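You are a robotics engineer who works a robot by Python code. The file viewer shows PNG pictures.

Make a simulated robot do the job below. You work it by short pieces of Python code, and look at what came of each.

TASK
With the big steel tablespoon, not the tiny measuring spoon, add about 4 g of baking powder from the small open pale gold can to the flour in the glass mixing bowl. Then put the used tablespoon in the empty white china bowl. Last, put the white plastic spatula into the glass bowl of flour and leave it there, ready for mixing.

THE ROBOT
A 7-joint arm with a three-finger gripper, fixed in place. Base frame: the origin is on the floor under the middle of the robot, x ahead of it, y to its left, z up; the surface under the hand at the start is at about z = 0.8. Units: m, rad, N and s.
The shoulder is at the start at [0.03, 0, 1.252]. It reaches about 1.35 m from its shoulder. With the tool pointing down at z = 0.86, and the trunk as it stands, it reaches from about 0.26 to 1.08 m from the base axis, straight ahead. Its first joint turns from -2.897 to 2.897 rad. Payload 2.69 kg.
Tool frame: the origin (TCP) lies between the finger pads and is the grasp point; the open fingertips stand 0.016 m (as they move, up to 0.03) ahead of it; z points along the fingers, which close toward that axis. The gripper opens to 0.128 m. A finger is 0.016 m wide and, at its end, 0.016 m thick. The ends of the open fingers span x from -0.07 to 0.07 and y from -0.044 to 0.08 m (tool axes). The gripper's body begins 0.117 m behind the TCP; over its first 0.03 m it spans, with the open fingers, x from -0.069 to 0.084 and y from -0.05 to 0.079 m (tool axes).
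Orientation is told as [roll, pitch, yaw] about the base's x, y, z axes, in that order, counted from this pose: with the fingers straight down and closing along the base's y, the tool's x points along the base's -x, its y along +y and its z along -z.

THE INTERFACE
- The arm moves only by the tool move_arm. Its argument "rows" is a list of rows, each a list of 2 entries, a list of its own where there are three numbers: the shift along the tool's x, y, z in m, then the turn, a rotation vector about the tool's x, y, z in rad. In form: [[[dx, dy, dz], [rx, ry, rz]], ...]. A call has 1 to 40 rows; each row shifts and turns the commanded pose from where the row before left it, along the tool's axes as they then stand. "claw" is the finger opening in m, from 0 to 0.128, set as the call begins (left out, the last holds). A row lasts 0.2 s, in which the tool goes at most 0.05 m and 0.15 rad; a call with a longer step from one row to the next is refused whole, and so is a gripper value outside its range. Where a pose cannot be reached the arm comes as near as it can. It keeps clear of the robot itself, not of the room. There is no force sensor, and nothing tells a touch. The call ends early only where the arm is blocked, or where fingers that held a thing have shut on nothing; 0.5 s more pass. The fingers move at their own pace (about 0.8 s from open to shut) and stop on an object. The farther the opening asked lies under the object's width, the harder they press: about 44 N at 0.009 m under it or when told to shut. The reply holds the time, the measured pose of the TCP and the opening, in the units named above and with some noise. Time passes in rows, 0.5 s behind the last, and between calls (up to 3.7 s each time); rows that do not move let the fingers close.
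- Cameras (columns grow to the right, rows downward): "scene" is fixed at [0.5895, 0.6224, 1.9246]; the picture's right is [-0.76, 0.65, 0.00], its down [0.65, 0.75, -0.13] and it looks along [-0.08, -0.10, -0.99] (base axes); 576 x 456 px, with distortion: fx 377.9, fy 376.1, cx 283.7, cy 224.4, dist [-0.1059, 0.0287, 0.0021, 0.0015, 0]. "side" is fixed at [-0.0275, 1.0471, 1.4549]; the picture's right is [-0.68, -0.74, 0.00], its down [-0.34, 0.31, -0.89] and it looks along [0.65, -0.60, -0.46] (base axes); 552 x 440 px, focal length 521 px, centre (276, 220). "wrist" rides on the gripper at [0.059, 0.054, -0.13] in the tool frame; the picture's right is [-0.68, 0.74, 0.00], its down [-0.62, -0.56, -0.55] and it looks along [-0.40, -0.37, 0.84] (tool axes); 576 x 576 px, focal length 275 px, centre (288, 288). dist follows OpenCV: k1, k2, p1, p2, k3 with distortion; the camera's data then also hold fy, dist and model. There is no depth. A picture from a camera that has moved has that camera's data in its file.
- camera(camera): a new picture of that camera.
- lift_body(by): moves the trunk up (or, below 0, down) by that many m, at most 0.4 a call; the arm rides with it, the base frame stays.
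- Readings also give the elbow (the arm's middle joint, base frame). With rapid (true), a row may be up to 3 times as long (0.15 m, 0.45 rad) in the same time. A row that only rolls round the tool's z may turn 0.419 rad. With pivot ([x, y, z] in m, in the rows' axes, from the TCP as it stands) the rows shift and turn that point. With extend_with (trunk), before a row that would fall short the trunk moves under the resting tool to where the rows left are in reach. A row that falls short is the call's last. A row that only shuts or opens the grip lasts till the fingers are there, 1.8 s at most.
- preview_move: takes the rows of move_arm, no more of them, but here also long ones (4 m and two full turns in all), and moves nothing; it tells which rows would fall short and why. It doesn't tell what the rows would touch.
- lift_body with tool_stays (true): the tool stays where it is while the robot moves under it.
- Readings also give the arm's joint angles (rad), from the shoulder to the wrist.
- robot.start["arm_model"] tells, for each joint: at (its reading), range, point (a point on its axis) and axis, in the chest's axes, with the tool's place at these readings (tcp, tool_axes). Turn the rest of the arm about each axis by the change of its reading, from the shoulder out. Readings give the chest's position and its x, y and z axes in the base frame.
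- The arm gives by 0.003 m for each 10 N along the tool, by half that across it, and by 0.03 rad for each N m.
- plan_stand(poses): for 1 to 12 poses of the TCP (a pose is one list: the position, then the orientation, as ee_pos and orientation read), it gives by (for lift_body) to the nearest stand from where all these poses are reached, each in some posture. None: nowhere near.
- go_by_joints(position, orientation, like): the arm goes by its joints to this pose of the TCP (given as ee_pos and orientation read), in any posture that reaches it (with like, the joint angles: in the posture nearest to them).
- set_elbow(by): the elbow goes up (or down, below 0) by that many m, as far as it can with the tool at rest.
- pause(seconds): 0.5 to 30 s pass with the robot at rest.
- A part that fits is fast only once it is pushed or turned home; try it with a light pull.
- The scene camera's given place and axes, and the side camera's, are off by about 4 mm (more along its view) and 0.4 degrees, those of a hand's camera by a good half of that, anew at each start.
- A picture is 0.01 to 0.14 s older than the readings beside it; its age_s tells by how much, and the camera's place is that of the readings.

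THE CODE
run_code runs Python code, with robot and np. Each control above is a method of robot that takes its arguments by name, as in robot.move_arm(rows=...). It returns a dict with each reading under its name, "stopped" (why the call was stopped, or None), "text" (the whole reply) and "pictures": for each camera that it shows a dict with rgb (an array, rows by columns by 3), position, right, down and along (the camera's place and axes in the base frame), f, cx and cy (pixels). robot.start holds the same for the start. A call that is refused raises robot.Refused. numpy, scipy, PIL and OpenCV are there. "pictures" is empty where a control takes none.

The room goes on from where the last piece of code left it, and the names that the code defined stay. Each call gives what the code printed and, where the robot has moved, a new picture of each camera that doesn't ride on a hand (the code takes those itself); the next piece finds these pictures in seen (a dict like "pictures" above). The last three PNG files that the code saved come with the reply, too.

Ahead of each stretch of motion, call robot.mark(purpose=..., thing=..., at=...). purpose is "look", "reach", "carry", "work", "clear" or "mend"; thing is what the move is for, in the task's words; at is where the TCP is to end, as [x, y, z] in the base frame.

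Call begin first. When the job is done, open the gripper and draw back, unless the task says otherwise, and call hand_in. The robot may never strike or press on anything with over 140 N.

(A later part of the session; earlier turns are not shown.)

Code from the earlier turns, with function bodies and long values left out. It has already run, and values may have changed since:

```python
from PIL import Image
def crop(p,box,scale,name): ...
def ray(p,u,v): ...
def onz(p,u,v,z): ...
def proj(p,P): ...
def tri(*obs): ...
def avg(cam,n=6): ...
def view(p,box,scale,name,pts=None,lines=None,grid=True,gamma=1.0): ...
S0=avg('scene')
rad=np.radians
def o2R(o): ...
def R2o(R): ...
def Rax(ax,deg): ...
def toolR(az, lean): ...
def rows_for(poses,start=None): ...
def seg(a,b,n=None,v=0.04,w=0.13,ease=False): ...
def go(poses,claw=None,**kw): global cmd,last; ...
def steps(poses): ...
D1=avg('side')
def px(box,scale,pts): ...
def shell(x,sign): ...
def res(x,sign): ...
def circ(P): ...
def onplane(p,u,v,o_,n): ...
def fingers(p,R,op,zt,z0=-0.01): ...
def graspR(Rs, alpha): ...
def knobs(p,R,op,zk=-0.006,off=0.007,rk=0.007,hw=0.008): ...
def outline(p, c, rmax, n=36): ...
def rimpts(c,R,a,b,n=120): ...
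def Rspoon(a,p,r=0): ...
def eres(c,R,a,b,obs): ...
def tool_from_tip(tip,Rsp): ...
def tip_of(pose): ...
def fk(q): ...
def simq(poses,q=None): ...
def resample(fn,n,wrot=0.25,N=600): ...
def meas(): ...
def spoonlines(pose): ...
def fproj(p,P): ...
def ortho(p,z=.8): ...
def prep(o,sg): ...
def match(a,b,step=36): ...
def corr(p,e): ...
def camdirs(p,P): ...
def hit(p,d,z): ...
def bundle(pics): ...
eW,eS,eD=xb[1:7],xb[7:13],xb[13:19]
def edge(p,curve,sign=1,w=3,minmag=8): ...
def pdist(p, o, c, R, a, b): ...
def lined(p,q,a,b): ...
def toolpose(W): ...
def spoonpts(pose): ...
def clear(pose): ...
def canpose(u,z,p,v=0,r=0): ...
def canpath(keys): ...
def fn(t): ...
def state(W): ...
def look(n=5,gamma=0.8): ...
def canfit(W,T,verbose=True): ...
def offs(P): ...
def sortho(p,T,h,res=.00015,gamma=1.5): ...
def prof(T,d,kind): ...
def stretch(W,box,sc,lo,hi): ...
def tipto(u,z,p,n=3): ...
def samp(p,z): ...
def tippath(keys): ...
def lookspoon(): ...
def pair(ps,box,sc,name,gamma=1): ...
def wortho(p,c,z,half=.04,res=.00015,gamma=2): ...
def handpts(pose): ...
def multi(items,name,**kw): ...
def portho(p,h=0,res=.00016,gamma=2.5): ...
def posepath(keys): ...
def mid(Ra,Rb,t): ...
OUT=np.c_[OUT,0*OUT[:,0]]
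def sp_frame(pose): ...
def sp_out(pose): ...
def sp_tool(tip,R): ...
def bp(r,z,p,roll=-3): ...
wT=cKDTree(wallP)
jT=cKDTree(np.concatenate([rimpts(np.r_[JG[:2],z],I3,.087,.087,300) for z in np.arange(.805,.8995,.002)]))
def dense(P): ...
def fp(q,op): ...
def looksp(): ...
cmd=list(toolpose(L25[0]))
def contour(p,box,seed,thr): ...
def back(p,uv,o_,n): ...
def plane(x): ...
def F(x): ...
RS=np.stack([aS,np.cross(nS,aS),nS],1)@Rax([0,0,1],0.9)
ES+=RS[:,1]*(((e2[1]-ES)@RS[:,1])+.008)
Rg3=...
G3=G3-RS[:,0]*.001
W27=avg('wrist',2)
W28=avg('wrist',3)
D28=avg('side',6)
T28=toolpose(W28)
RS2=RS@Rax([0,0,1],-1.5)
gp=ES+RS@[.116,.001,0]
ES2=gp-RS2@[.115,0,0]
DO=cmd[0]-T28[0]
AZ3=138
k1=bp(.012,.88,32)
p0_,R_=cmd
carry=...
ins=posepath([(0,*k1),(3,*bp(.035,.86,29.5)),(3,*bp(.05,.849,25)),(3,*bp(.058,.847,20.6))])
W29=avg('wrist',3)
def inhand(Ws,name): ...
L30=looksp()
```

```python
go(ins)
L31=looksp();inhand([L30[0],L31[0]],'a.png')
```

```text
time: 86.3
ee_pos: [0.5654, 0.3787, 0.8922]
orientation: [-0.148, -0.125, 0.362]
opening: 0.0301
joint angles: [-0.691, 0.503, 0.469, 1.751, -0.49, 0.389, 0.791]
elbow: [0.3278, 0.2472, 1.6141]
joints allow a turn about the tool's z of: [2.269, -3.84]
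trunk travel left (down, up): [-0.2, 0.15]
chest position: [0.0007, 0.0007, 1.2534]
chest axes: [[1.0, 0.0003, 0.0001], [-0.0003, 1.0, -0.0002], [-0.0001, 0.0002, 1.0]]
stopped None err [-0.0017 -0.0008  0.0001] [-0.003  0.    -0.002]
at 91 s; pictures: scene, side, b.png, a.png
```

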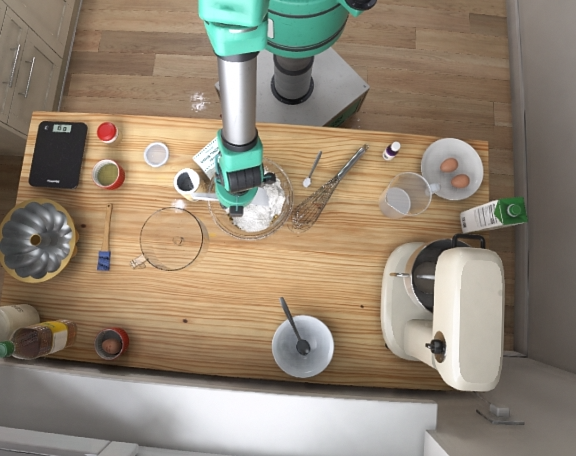

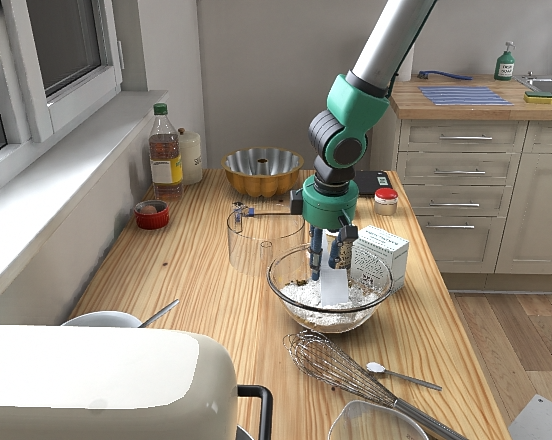

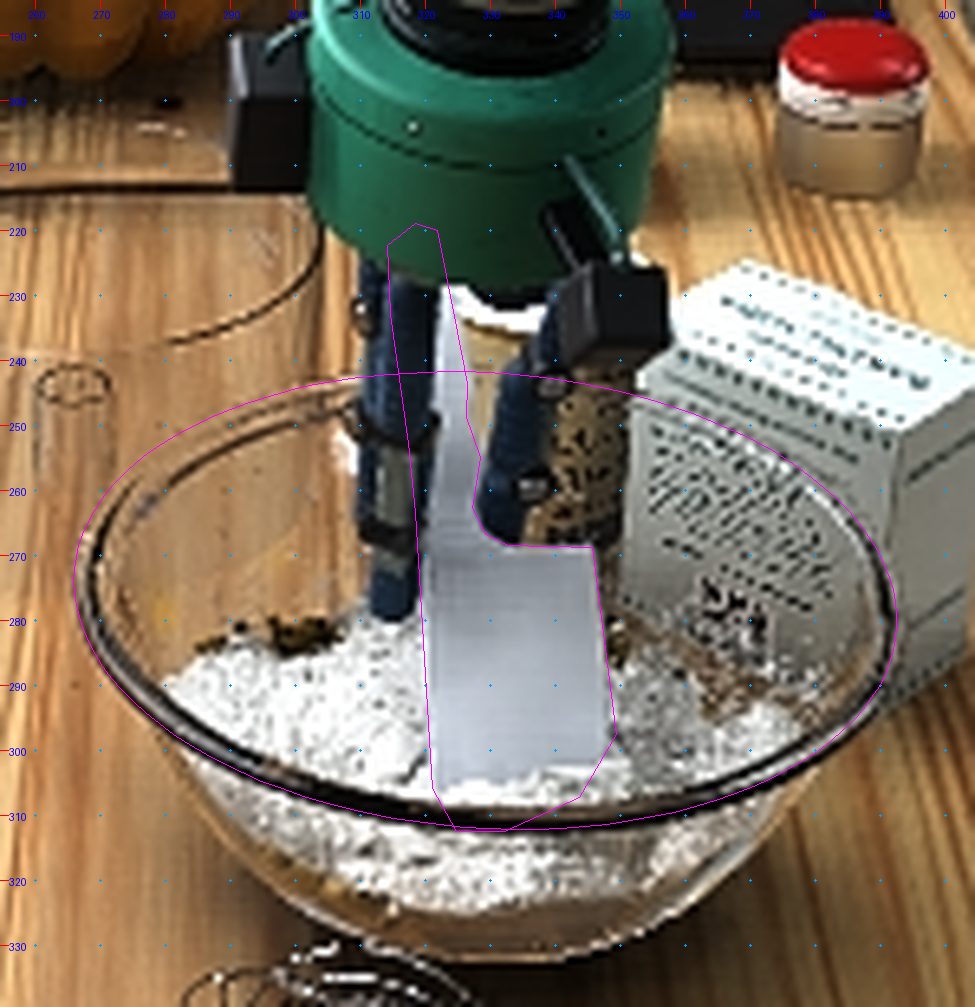

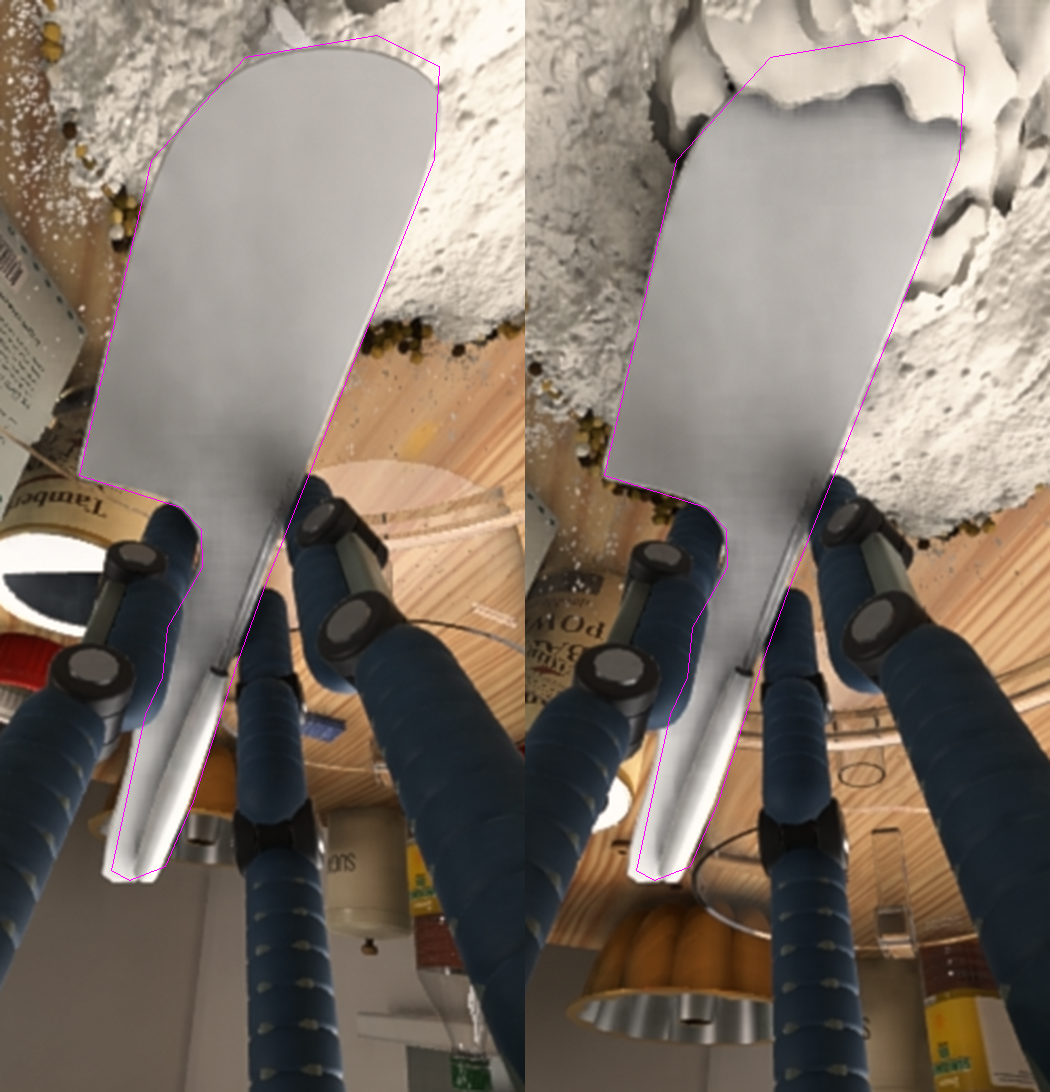

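```python
robot.mark(purpose='clear',thing='white plastic spatula',at=(cmd[0]+[0,0,.15]).tolist())
go([cmd]*2,claw=0.045)
L32=looksp();inhand([L31[0],L32[0]],'a.png')
```

```text
time: 92.4
ee_pos: [0.5656, 0.3787, 0.8921]
orientation: [-0.148, -0.127, 0.362]
opening: 0.0449
joint angles: [-0.691, 0.501, 0.471, 1.751, -0.494, 0.389, 0.792]
elbow: [0.3278, 0.2472, 1.6141]
joints allow a turn about the tool's z of: [2.269, -3.84]
trunk travel left (down, up): [-0.2, 0.15]
chest position: [0.0009, 0.0007, 1.2534]
chest axes: [[1.0, 0.0003, -0.0001], [-0.0003, 1.0, -0.0001], [0.0001, 0.0001, 1.0]]
stopped None err [-0.0015 -0.0008 -0.    ] [-0.002 -0.002 -0.002]
at 93 s; pictures: scene, side, b.png, a.png
```

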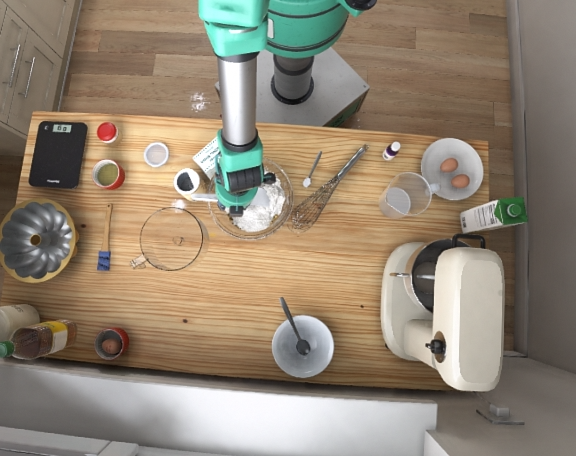

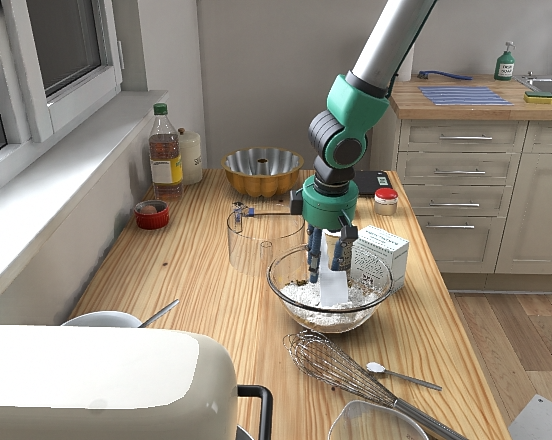

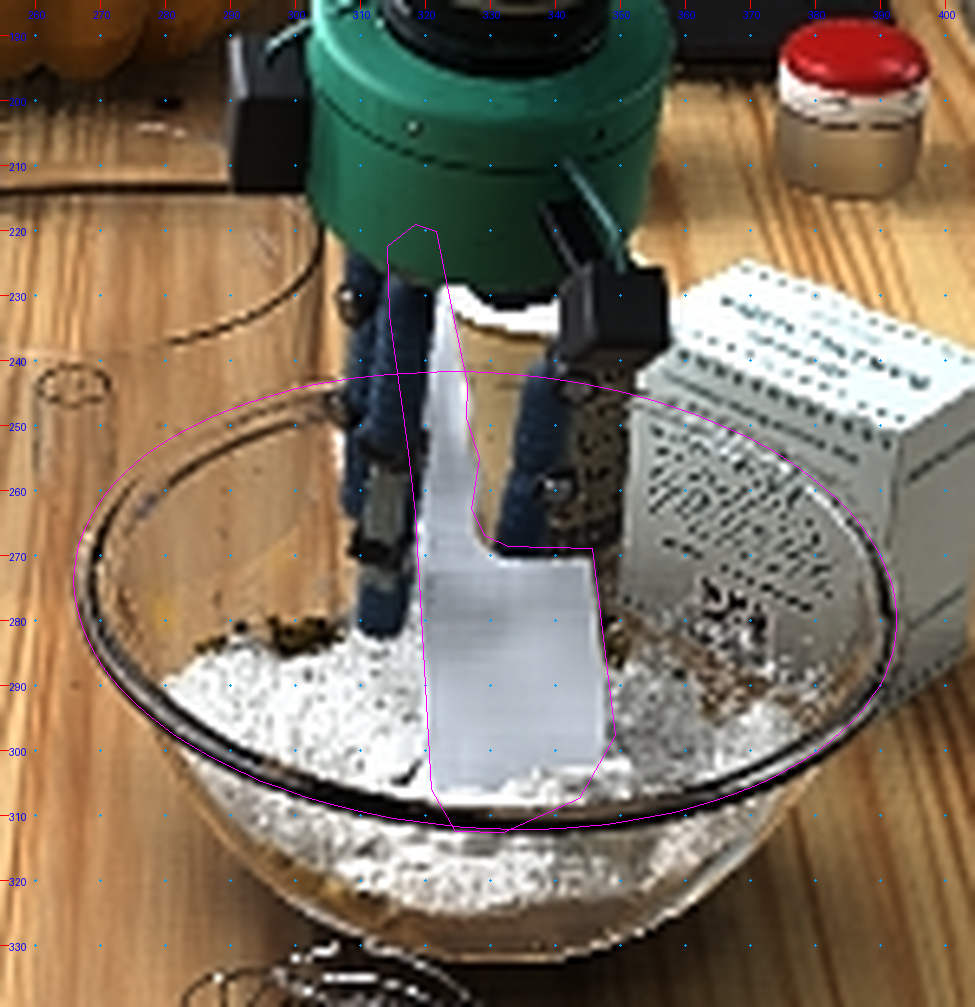

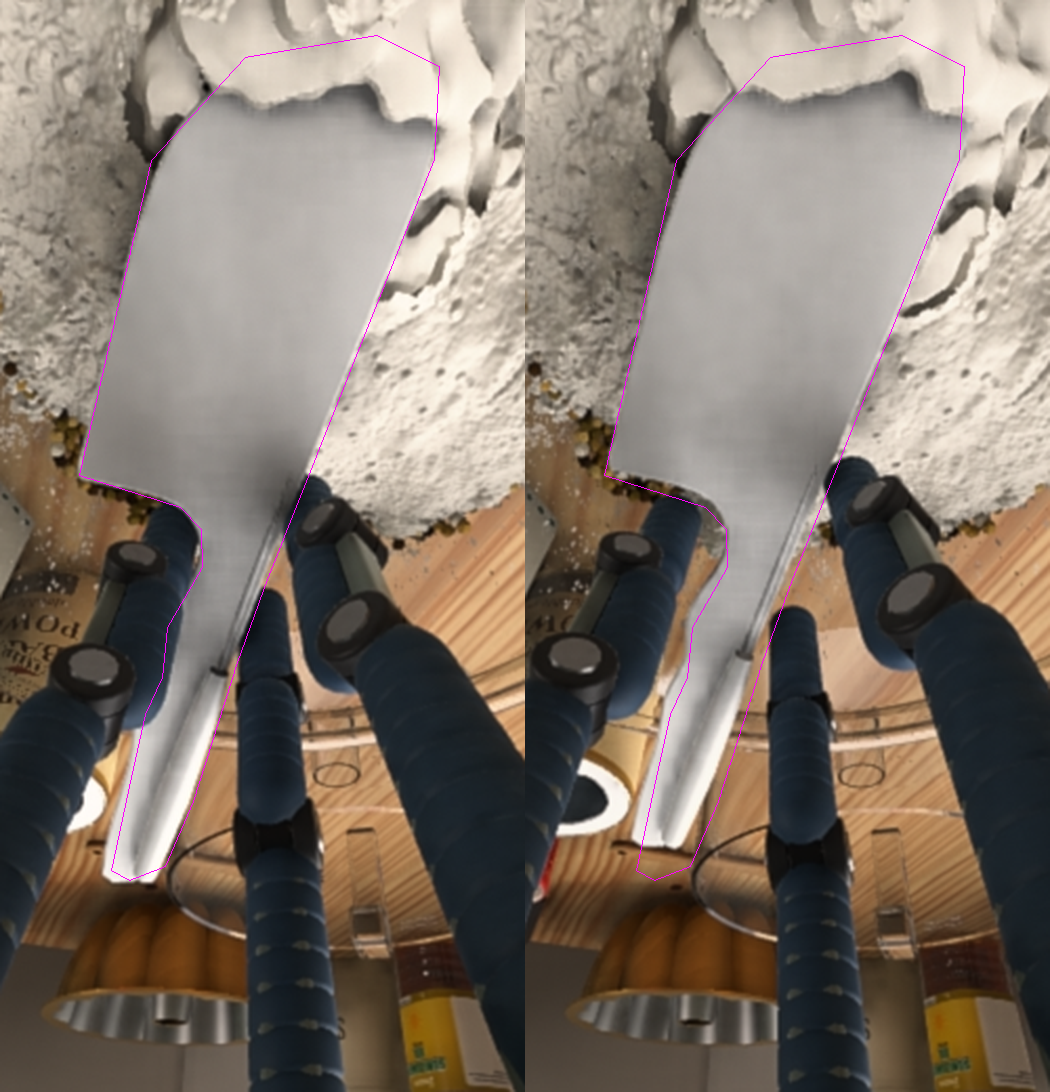

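```python
R_=cmd[1];p1=cmd[0]-R_[:,2]*.075;p2=p1+np.array([-.008,.01,.125])
robot.mark(purpose='clear',thing='white plastic spatula',at=p2.tolist())
go(seg(cmd,[p1,R_],n=3))
go(seg(cmd,[p2,R_],n=4),claw=0.128)
Wf=avg('wrist',4);Df=avg('side',6);Sf=avg('scene',6)
view(Wf,(0,0,576,576),1.8,'a.png',gamma=1.3,grid=False)
pair([D1,Df],(215,185,445,400),4.1,'b.png',1.2)
pair([S0,Sf],(0,95,540,400),1.75,'c.png',1)
```

```text
time: 93.8
ee_pos: [0.554, 0.3838, 0.9649]
orientation: [-0.149, -0.128, 0.366]
opening: 0.0449
joint angles: [-0.71, 0.401, 0.424, 1.808, -0.41, 0.473, 0.719]
elbow: [0.2879, 0.2226, 1.6629]
joints allow a turn about the tool's z of: [2.269, -3.665]
trunk travel left (down, up): [-0.2, 0.15]
chest position: [0.001, 0.0007, 1.2533]
chest axes: [[1.0, 0.0003, -0.0002], [-0.0003, 1.0, -0.0002], [0.0002, 0.0002, 1.0]]
stopped None err [-0.0006 -0.0026 -0.0008] [-0.002 -0.003  0.002]
time: 95.3
ee_pos: [0.5454, 0.3993, 1.0915]
orientation: [-0.151, -0.126, 0.365]
opening: 0.1276
joint angles: [-0.737, 0.265, 0.333, 1.829, -0.302, 0.674, 0.614]
elbow: [0.2252, 0.1762, 1.7215]
joints allow a turn about the tool's z of: [2.269, -3.491]
trunk travel left (down, up): [-0.2, 0.15]
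chest position: [0.0013, 0.0008, 1.2533]
chest axes: [[1.0, 0.0003, -0.0004], [-0.0003, 1.0, -0.0003], [0.0004, 0.0003, 1.0]]
stopped None err [-0.0012  0.0029  0.0008] [-0.005 -0.002  0.001]
at 95 s; pictures: scene, side, a.png, b.png, c.png
```

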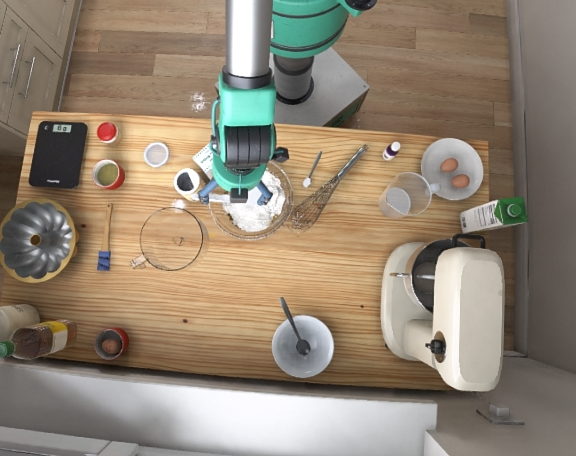

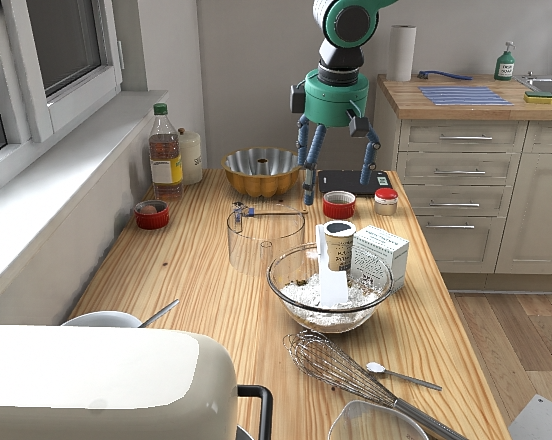

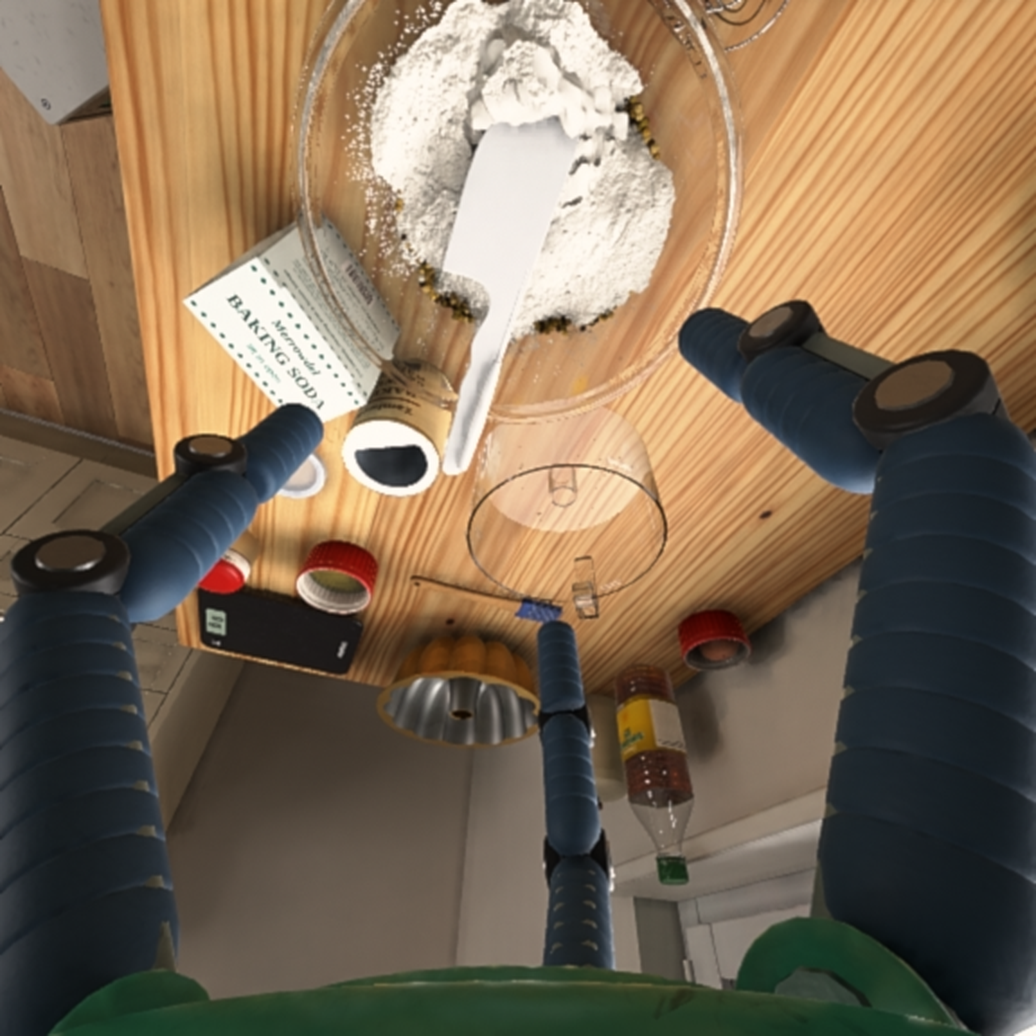

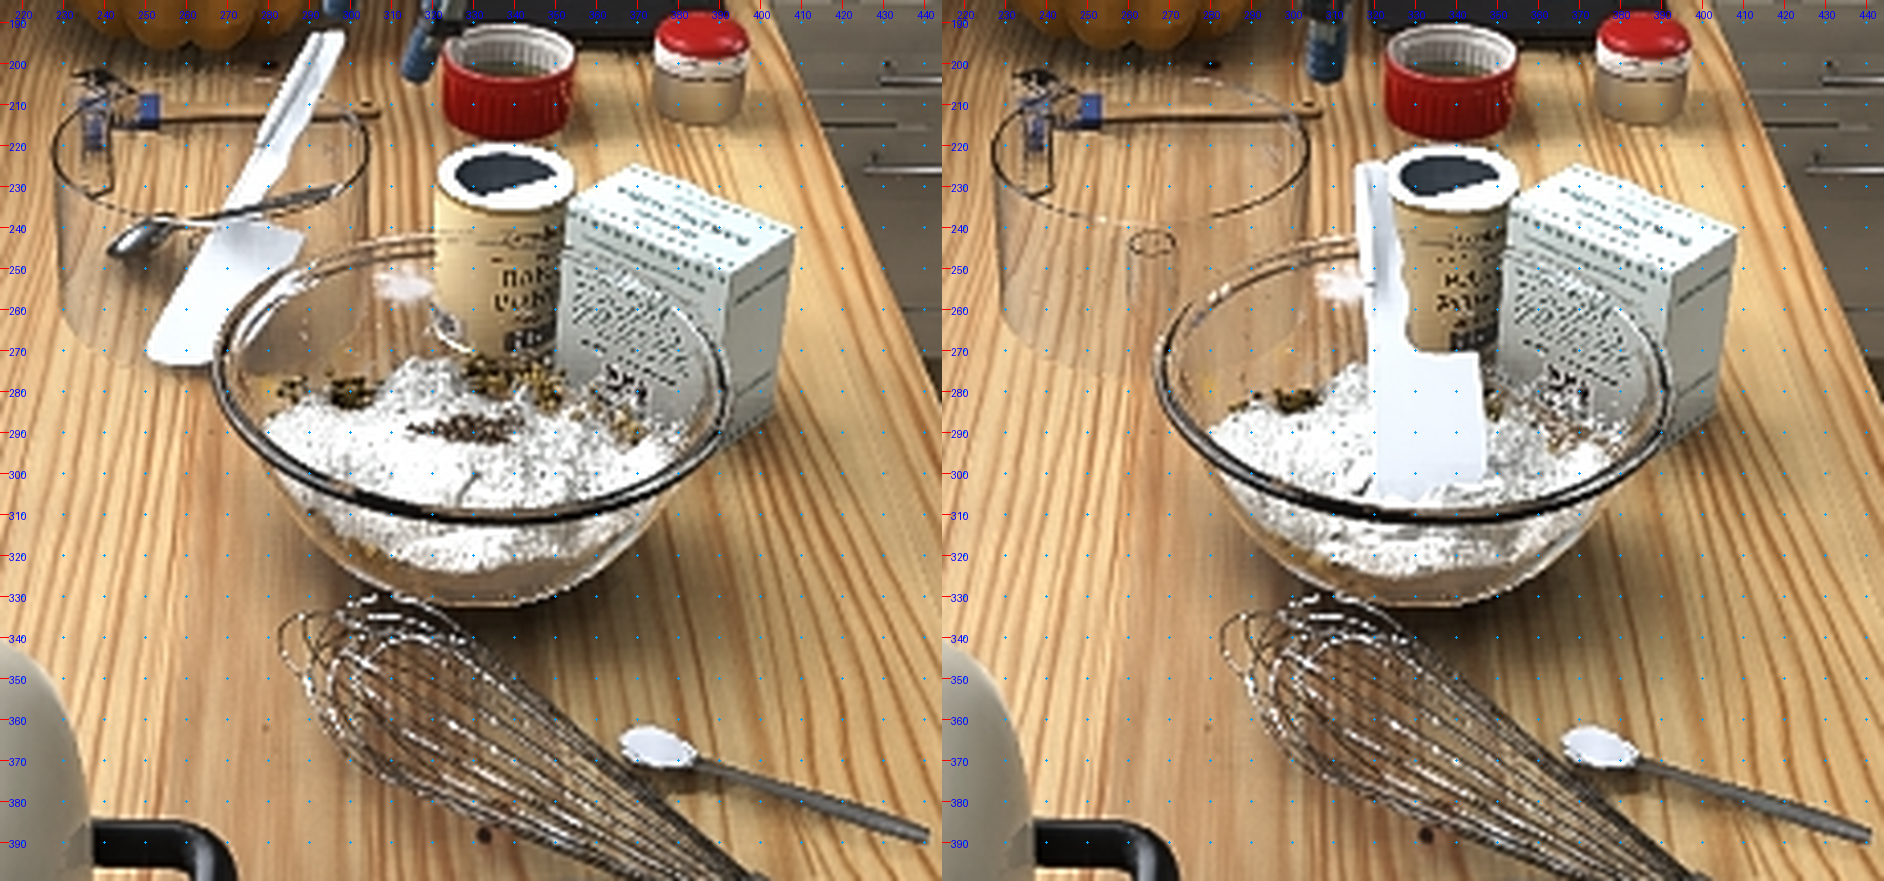

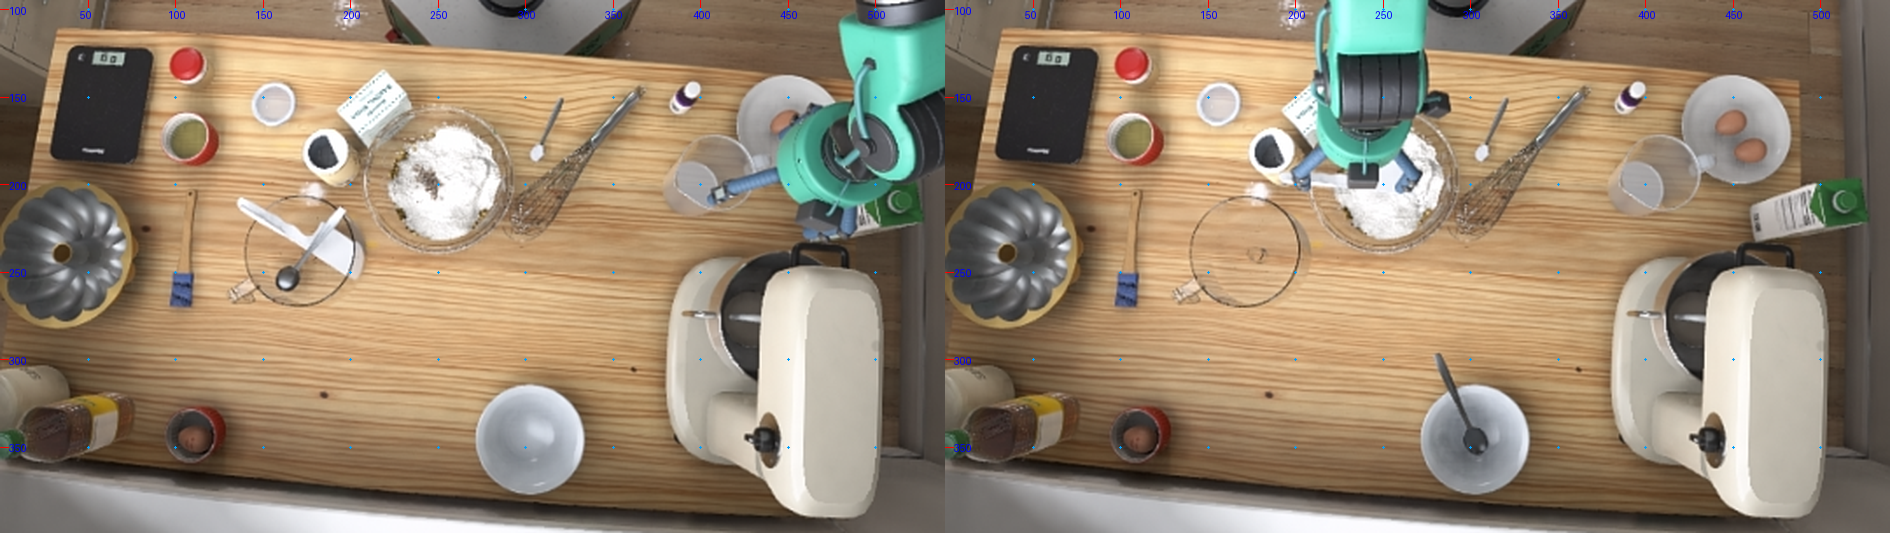

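Request:
hand_in()

```text
Handed in.
```

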